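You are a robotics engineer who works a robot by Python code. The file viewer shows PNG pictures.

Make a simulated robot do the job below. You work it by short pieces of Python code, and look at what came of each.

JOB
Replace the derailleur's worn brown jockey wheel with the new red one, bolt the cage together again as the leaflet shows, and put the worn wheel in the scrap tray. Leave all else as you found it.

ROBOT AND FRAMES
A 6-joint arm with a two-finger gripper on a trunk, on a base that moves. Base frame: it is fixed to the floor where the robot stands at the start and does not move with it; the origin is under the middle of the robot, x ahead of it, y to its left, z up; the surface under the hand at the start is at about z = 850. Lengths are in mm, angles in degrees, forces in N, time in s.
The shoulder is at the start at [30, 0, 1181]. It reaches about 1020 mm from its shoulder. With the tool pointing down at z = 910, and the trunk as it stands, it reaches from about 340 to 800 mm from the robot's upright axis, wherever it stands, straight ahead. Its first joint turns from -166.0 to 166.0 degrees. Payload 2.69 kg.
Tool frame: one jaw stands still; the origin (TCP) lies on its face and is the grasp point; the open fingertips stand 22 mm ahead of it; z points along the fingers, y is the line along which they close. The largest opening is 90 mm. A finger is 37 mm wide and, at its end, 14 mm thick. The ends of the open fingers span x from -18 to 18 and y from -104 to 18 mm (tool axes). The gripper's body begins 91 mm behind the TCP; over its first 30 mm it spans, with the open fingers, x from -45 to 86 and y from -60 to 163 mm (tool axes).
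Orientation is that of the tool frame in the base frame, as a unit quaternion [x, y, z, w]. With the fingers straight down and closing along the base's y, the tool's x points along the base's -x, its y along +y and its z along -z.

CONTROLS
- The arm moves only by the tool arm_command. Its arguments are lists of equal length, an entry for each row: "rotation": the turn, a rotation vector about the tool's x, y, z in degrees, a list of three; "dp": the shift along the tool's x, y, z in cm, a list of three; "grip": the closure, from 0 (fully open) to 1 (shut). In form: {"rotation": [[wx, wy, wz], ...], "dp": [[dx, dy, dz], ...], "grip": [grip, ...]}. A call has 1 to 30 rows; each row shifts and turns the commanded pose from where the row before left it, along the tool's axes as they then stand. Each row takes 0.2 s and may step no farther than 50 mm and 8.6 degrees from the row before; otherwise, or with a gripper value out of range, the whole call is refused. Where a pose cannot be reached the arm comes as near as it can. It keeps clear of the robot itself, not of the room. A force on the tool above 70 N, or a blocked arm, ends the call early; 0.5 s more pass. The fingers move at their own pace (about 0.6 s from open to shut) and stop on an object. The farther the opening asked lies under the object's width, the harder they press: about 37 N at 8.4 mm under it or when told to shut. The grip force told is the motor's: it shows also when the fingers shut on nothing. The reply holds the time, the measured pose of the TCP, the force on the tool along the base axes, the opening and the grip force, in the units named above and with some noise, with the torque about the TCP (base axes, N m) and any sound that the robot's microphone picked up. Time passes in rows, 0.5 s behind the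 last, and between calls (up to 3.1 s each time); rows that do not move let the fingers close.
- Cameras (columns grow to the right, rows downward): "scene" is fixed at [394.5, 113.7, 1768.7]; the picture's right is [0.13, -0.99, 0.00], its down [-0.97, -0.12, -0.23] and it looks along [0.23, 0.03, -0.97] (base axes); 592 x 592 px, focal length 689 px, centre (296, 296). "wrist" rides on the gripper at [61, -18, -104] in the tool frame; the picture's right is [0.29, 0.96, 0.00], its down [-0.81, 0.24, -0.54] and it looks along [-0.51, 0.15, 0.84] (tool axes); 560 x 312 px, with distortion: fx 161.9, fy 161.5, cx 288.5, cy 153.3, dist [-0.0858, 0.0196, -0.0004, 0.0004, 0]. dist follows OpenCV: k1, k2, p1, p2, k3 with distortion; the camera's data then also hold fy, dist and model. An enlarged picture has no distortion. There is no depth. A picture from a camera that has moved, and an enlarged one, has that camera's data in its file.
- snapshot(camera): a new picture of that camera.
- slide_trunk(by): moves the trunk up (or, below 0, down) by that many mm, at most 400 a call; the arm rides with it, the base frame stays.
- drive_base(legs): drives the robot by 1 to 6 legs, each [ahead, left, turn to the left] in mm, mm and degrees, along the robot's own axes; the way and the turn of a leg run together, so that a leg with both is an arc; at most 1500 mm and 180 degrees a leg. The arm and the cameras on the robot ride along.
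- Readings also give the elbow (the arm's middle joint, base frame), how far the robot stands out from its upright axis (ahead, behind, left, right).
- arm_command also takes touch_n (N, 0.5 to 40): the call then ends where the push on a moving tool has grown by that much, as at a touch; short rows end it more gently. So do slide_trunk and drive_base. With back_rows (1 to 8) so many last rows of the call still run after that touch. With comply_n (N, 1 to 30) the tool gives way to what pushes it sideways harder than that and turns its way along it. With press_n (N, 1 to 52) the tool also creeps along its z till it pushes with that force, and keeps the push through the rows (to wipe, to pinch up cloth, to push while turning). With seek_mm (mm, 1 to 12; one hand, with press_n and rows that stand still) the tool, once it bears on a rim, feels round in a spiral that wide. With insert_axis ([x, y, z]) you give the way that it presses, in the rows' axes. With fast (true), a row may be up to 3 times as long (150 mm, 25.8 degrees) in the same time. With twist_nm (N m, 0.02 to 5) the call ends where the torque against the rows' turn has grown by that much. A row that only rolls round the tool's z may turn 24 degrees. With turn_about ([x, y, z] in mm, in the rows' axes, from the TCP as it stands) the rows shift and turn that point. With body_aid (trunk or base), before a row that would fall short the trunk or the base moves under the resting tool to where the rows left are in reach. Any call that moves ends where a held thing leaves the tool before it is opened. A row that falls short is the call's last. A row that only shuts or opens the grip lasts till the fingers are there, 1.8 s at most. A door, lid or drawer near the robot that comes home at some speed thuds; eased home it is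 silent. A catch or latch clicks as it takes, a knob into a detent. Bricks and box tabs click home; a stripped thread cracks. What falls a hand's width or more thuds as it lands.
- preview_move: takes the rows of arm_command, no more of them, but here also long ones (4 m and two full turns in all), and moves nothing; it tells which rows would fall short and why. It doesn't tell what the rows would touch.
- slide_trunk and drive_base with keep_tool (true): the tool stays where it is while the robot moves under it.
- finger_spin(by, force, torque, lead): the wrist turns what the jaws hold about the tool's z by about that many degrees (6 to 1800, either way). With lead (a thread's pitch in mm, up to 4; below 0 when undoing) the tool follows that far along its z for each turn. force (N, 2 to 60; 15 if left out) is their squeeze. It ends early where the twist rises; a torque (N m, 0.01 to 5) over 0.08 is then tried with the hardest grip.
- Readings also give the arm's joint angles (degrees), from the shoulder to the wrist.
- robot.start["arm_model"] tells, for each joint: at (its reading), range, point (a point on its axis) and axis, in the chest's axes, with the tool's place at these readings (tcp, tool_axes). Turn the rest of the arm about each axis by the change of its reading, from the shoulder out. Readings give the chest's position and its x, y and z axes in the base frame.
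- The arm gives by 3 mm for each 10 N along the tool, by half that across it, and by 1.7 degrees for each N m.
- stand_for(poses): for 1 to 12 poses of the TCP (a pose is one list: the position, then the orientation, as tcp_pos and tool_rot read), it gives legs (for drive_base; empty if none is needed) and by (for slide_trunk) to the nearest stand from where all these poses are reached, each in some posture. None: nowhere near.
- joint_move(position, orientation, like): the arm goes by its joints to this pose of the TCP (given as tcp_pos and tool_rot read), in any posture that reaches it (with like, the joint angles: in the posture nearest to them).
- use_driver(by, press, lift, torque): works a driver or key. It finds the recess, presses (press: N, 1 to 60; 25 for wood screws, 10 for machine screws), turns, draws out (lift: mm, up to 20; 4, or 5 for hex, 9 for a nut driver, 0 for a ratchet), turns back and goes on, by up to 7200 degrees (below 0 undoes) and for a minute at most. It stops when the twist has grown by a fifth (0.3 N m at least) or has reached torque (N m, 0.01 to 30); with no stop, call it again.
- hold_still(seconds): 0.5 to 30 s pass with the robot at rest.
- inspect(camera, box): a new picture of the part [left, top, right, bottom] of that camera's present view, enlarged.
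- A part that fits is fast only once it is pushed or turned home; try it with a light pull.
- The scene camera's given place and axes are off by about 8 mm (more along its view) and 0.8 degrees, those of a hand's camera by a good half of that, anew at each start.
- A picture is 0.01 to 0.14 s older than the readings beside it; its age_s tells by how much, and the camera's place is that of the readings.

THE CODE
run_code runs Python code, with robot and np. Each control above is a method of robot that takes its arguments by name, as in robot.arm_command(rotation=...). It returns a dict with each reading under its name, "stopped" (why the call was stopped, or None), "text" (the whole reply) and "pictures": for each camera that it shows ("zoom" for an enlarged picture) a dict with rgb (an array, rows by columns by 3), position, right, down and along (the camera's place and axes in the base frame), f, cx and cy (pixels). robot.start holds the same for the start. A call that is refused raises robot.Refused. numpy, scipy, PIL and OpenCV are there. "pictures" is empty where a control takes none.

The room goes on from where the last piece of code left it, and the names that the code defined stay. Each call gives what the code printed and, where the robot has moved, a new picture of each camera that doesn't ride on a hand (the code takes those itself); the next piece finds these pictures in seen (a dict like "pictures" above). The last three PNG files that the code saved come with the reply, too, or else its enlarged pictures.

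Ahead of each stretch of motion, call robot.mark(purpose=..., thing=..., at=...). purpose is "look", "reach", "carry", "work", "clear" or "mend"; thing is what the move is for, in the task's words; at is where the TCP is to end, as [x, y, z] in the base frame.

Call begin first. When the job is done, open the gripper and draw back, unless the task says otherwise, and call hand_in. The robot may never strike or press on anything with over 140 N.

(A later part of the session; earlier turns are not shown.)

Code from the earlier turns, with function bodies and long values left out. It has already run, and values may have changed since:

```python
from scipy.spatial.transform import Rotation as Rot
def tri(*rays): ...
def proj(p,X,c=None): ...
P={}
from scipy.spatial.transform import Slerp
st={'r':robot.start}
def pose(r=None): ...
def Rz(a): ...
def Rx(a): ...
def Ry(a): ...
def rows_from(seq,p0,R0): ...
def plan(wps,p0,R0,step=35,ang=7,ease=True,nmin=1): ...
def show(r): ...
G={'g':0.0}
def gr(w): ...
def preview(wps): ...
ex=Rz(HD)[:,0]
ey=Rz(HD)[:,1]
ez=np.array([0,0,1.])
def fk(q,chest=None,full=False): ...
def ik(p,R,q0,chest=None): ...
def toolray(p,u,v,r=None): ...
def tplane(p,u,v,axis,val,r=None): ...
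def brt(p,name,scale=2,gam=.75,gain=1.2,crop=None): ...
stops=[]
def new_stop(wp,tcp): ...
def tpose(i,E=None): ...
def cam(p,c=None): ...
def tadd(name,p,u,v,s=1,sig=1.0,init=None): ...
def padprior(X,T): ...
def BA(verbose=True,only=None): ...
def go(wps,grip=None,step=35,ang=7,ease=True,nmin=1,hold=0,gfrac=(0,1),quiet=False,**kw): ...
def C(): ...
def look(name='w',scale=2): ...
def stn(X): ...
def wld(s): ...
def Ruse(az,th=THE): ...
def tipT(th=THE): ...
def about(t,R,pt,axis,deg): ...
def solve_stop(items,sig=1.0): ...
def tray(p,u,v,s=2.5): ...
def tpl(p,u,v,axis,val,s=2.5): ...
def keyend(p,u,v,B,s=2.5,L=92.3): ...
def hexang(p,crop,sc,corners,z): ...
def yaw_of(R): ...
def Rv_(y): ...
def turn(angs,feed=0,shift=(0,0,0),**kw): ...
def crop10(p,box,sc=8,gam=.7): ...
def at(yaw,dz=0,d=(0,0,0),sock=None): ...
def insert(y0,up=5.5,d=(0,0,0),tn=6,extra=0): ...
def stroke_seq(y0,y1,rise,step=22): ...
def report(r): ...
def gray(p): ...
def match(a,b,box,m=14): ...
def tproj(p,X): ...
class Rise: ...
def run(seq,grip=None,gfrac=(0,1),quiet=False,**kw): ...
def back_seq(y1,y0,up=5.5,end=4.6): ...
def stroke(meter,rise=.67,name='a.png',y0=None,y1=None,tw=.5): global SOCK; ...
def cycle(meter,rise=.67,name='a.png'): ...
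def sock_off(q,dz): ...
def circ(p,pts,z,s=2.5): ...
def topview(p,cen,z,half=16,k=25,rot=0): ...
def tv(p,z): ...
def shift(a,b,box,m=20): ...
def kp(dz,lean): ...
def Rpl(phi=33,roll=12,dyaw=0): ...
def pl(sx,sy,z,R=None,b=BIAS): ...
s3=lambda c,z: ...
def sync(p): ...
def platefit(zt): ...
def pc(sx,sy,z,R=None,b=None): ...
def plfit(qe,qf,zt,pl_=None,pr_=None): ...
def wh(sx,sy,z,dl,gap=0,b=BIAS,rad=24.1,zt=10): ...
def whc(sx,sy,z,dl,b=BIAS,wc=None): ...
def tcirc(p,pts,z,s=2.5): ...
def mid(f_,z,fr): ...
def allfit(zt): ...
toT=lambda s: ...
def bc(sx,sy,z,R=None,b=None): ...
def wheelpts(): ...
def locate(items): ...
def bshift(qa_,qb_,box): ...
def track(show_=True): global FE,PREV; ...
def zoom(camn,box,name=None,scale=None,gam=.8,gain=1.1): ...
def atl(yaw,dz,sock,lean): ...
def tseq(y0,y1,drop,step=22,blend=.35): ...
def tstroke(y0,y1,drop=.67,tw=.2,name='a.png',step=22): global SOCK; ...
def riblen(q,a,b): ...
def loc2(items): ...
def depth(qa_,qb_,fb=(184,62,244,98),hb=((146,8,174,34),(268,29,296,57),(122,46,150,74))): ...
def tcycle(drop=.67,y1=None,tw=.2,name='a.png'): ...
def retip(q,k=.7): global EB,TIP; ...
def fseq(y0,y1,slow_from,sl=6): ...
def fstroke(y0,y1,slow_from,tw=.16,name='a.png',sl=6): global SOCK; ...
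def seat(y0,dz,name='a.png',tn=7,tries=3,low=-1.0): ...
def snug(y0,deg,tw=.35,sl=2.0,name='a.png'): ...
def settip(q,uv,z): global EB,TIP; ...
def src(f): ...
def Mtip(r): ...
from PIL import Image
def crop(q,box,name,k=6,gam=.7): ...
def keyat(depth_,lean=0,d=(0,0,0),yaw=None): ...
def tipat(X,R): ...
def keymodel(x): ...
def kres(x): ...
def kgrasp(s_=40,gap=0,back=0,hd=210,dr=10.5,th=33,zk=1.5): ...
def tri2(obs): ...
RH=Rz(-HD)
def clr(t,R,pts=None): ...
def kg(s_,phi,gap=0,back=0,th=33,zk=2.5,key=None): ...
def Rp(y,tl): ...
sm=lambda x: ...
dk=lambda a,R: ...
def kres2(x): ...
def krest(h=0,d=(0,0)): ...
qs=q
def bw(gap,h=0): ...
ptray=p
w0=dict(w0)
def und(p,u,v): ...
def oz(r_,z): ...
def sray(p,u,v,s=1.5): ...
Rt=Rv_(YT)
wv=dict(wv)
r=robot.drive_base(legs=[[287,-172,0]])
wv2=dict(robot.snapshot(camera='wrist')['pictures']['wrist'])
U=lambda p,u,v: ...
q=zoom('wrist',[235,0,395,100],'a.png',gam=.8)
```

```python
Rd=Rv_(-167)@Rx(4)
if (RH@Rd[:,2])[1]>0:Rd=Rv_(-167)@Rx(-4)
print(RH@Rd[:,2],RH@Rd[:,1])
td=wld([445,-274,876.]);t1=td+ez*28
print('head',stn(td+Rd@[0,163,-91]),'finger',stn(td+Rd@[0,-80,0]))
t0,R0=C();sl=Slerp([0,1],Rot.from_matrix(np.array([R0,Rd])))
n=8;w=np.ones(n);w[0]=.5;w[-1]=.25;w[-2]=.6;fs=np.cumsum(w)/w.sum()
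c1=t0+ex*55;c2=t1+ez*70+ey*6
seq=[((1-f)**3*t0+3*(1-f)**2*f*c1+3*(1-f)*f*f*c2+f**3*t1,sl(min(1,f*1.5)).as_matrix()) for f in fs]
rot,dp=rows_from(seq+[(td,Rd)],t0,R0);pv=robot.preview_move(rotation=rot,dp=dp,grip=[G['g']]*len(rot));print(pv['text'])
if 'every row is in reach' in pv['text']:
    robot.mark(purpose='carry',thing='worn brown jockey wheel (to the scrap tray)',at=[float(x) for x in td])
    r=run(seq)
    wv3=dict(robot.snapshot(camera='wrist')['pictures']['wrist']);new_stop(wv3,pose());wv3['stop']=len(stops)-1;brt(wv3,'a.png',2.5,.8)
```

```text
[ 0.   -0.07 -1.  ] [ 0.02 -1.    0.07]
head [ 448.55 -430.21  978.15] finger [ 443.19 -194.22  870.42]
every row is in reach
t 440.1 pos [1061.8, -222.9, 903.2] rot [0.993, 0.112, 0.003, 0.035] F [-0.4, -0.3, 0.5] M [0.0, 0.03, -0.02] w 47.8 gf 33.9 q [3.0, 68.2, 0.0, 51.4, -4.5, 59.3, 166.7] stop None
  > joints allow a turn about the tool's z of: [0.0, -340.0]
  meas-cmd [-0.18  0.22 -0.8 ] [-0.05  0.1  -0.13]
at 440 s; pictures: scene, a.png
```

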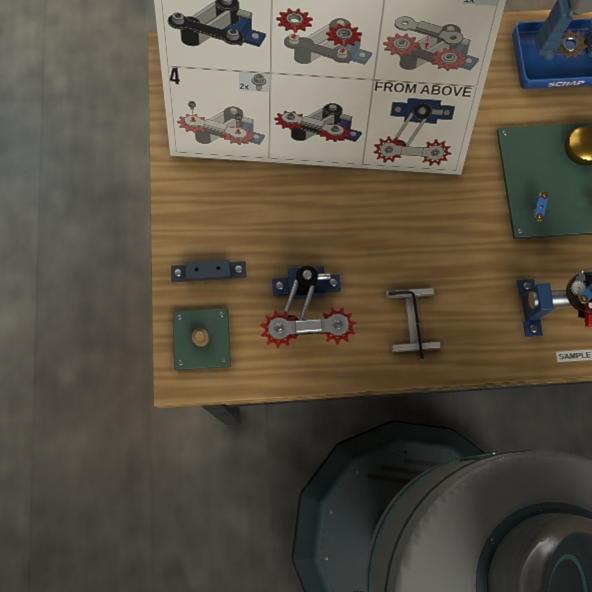

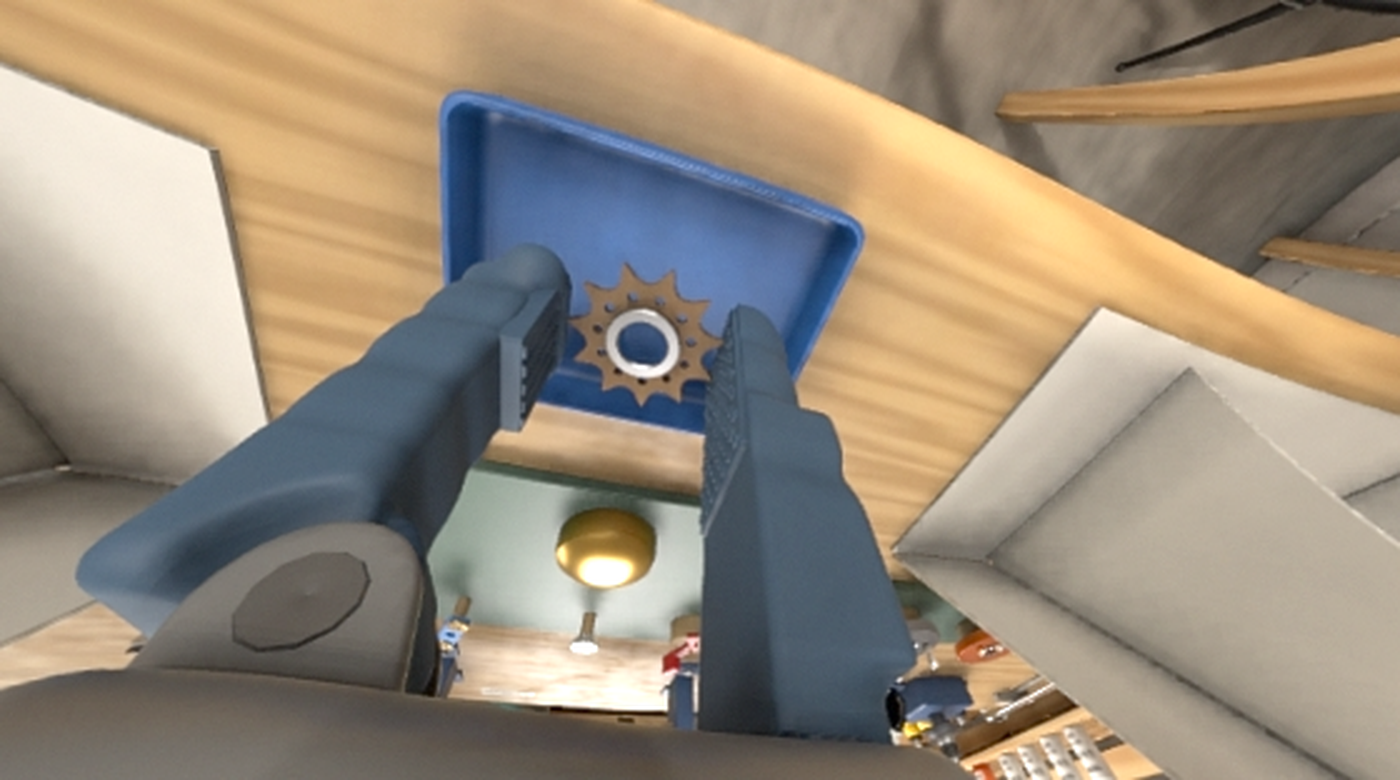

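```python
X,res=tri(U(wv2,948,10),U(wv3,866,228));print('far R',stn(X),res)
for nm,(u,v) in[('far L',(440,90)),('L',(444,280)),('far R',(868,226)),('R',(795,378)),('near',(620,418))]:print(nm,np.round(stn(oz(U(wv3,u,v),875))))
seq=[(td+ez*h,Rd) for h in(22,14,8,4,1.5,0)]
r=run(seq,touch_n=3);print(stn(pose()[0]))
if pose()[0][2]<880:
    t,R=C()
    robot.mark(purpose='clear',thing='worn brown jockey wheel in the scrap tray',at=[float(x) for x in t+ez*120])
    r=run([(t+ez*.3,R),(t+ez*.6,R),(t+ez*.8,R)],grip=gr(55),gfrac=(0,.67));print(r['text'][-300:])
q=zoom('wrist',[170,20,390,200],'a.png',gam=.75)
```

```text
far R [ 494.59 -310.26  874.58] [0.08433070068866035, 0.08433070068874496]
far L [ 495. -183.  875.]
L [ 440. -183.  875.]
far R [ 495. -310.  875.]
R [ 435. -311.  875.]
near [ 398. -249.  875.]
t 441.8 pos [1063.4, -221.8, 876.1] rot [0.993, 0.112, 0.004, 0.035] F [0.7, 0.7, 0.9] M [0.04, -0.03, 0.0] w 47.8 gf 33.9 q [3.0, 71.0, 0.0, 50.0, -4.6, 57.9, 166.9] stop None
  > joints allow a turn about the tool's z of: [0.0, -340.0]
  meas-cmd [1.42 1.32 0.1 ] [-0.04 -0.01 -0.13]
[ 446.66 -272.99  876.1 ]
t 443.0 pos [1062.8, -222.0, 876.2] rot [0.993, 0.112, 0.002, 0.033] F [0.8, -0.5, -0.3] M [0.0, 0.03, 0.03] w 55.4 gf 0.0 q [3.0, 71.0, 0.0, 50.0, -4.5, 58.0, 166.7] stop None
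  > joints allow a turn about the tool's z of: [0.0, -340.0]
  meas-cmd [ 0.82  1.12 -0.6 ] [ 0.17  0.24 -0.14]
ow a turn about the tool's z of: [0.0, -340.0]
trunk travel left (down, up): [-250.0, 290.0]
robot x, y, heading: [286.3, -172.0, 0.4]
stands out: [854.0, 270.0, 270.0, 270.0]
chest position: [292.7, -170.3, 1181.5]
chest axes: [[1.0, 0.0035, -0.0045], [-0.0035, 1.0, 0.0002], [0.0045, -0.0002, 1.0]]
at 443 s; pictures: scene, a.png
```

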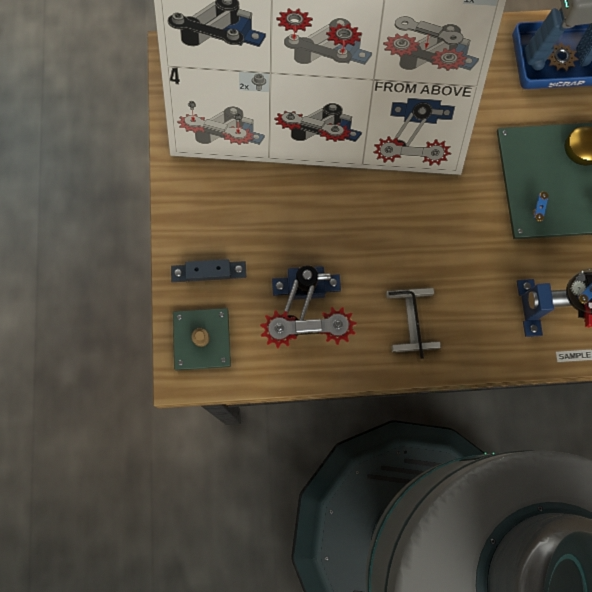

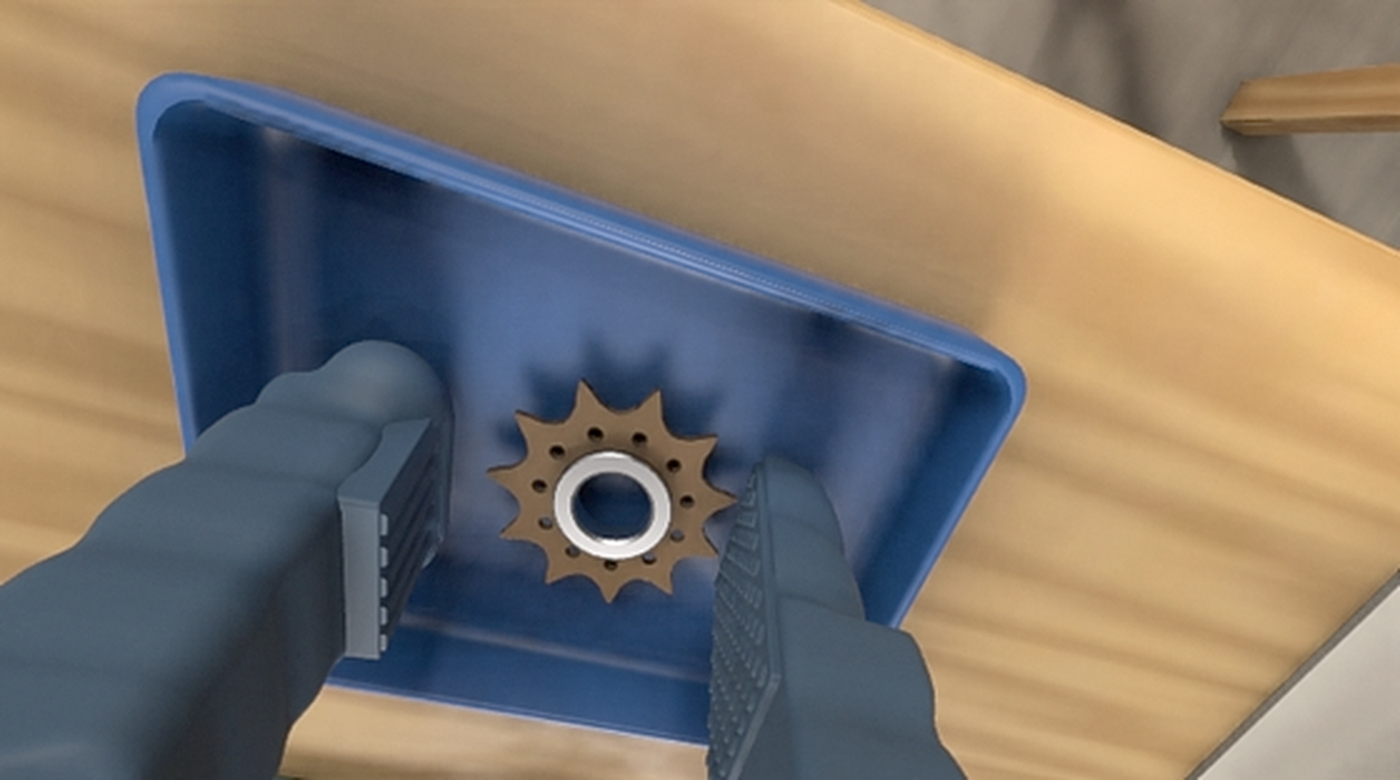

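```python
t,R=C()
seq=[(t+R[:,1]*1.5+ez*2,R),(t+R[:,1]*2.2+ez*10,R),(t+R[:,1]*2.2+ez*26,R),(t+R[:,1]*1+ez*50-ex*3,R),(t+ez*78-ex*15+ey*2,R),(t+ez*104-ex*36+ey*5,R),(t+ez*126-ex*62+ey*8,R),(t+ez*140-ex*85+ey*10,R),(t+ez*146-ex*97+ey*11,R)]
robot.mark(purpose='clear',thing='worn brown jockey wheel in the scrap tray',at=[float(x) for x in seq[-1][0]])
r=run(seq,grip=0,gfrac=(.45,.9))
wv4=robot.snapshot(camera='wrist')['pictures']['wrist'];brt(wv4,'a.png',2.5,.8)
p=zoom('scene',[150,160,460,470],'b.png',scale=2)
p=zoom('scene',[440,0,592,380],'c.png',scale=1.5)
```

```text
t 445.3 pos [964.2, -231.6, 1021.6] rot [0.993, 0.111, 0.005, 0.034] F [0.4, -0.4, -0.5] M [-0.02, -0.02, 0.02] w 89.4 gf 0.0 q [4.2, 44.1, 0.0, 81.1, -4.8, 53.5, 166.0] stop None
  > joints allow a turn about the tool's z of: [0.0, -330.0]
  meas-cmd [-0.56  0.42 -1.2 ] [ 0.09 -0.12 -0.24]
at 445 s; pictures: scene, a.png, b.png, c.png
```

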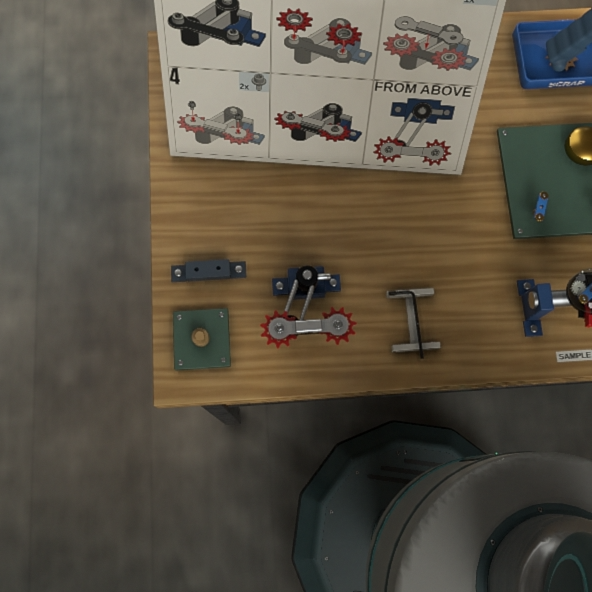

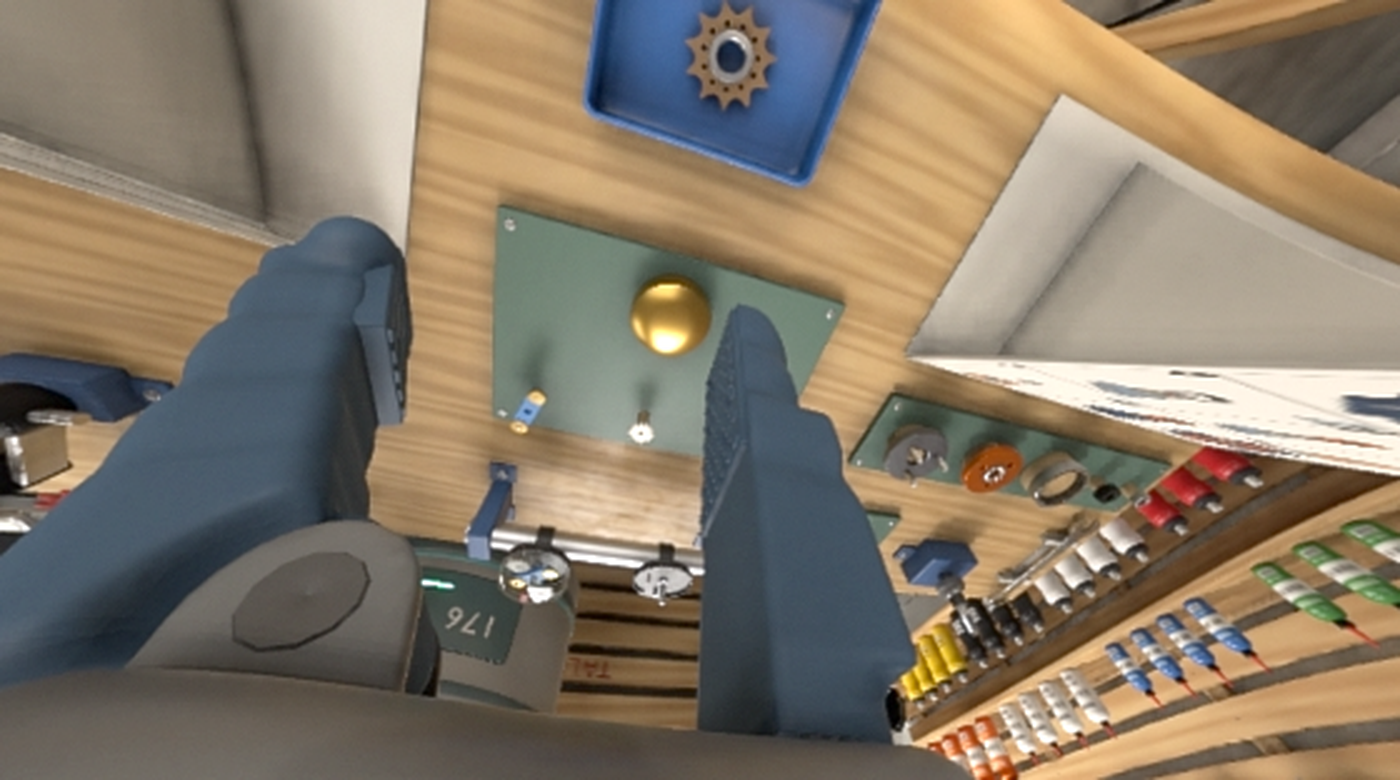

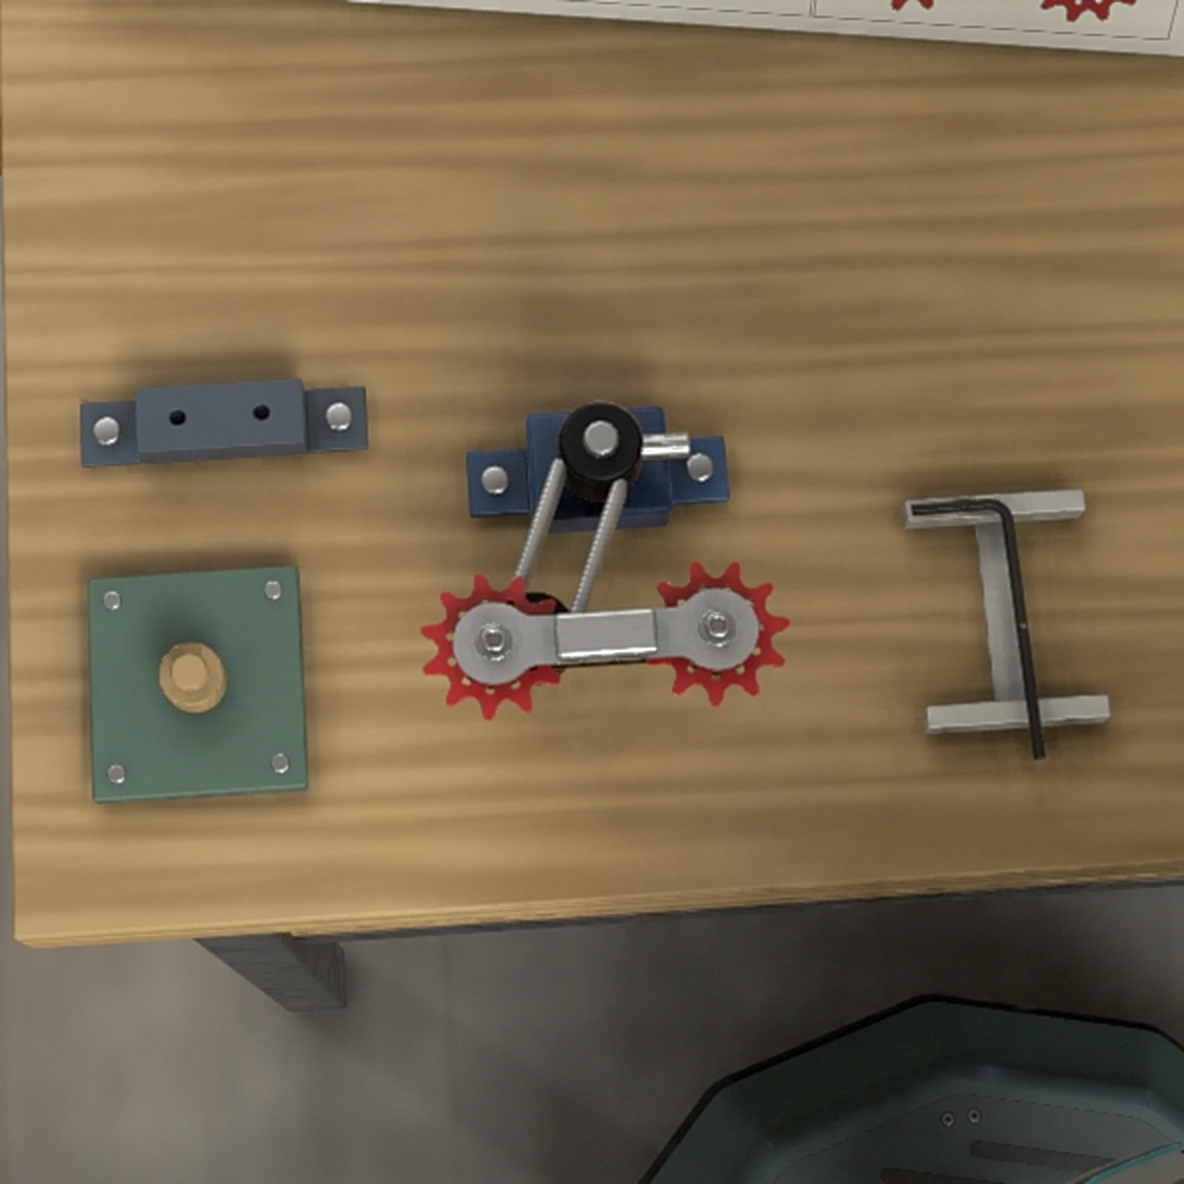

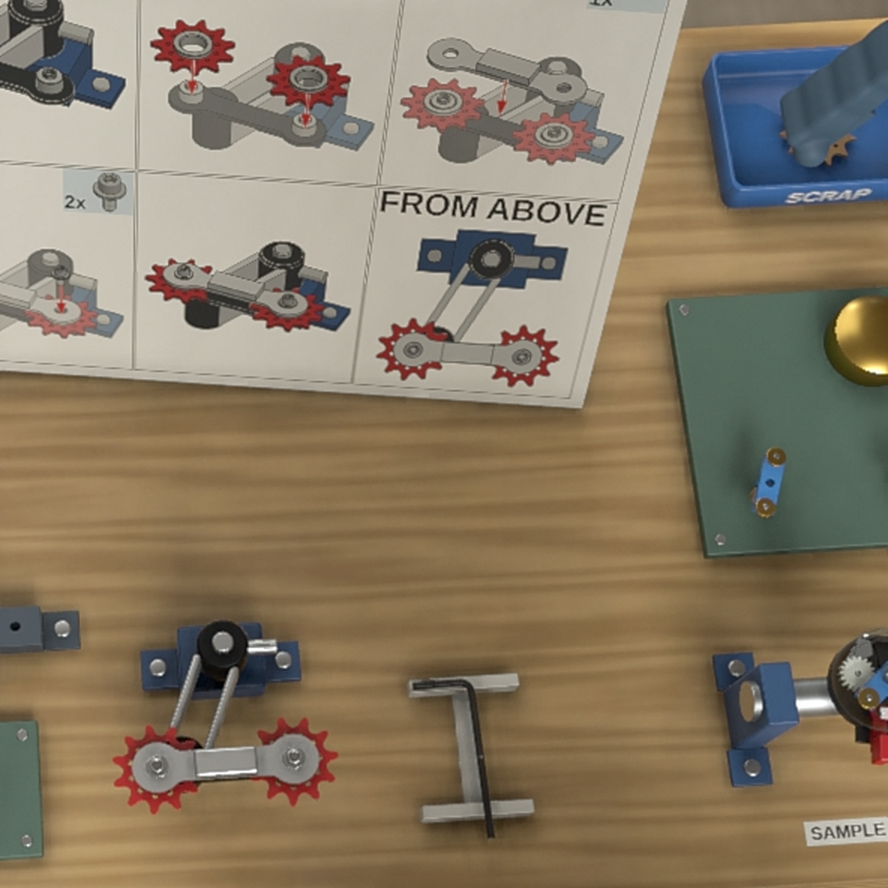

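```python
import cv2
a=robot.start['pictures']['scene']['rgb'];b=robot.snapshot(camera='scene')['pictures']['scene']['rgb']
Image.fromarray(np.hstack([a,b])).resize((1776,888),Image.BICUBIC).save('a.png')
im=np.array(Image.fromarray(qs['rgb']).resize((560*10,312*10),Image.BICUBIC))
for k in('boreL','boreR'):
    for z,rad,col in((925.8,4.25,(0,255,0)),(920.3,6.2,(255,255,0))):
        for an in range(0,360,20):
            u,v=(proj(qs,[P[k][0]+rad*np.cos(np.radians(an)),P[k][1]+rad*np.sin(np.radians(an)),z])+.5)*10
            cv2.circle(im,(int(u),int(v)),2,col,-1)
Image.fromarray(im[1750:2450,4200:5200]).save('b.png')
```

```text
at 445 s; pictures: a.png, b.png
```

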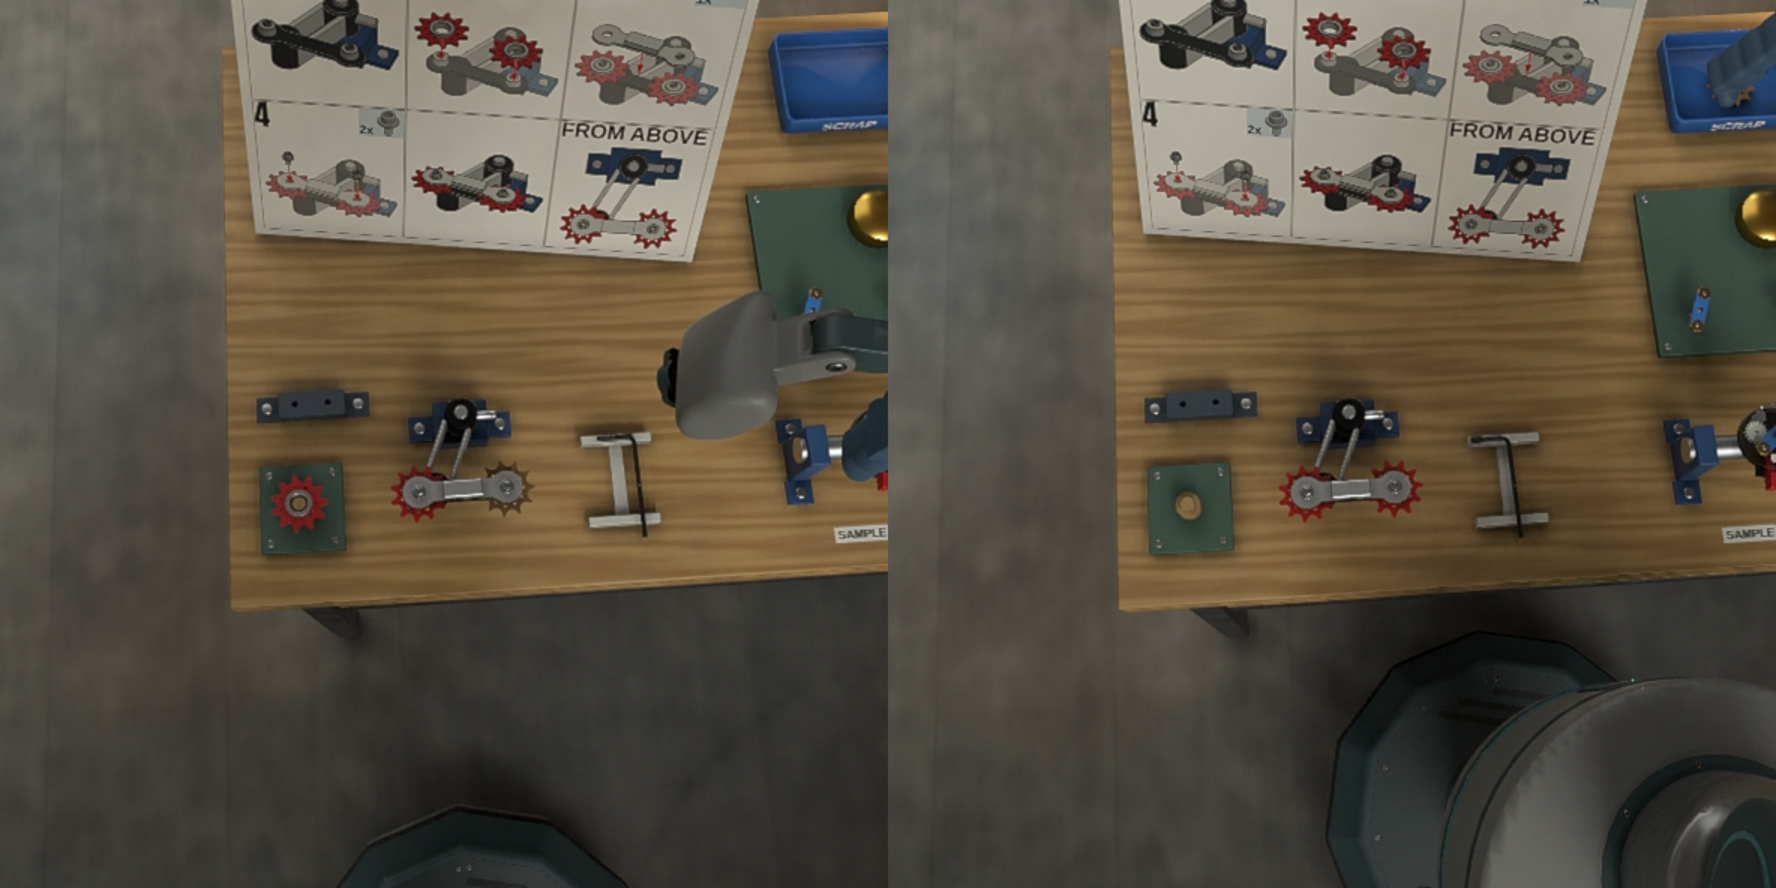

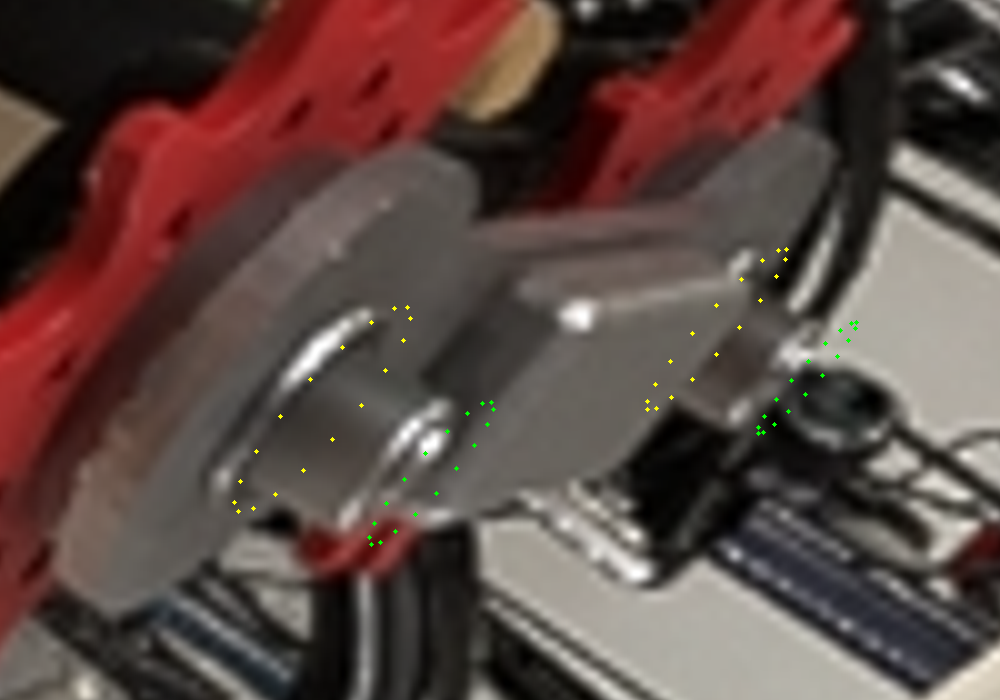

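Request:
hand_in()

```text
Handed in.
```

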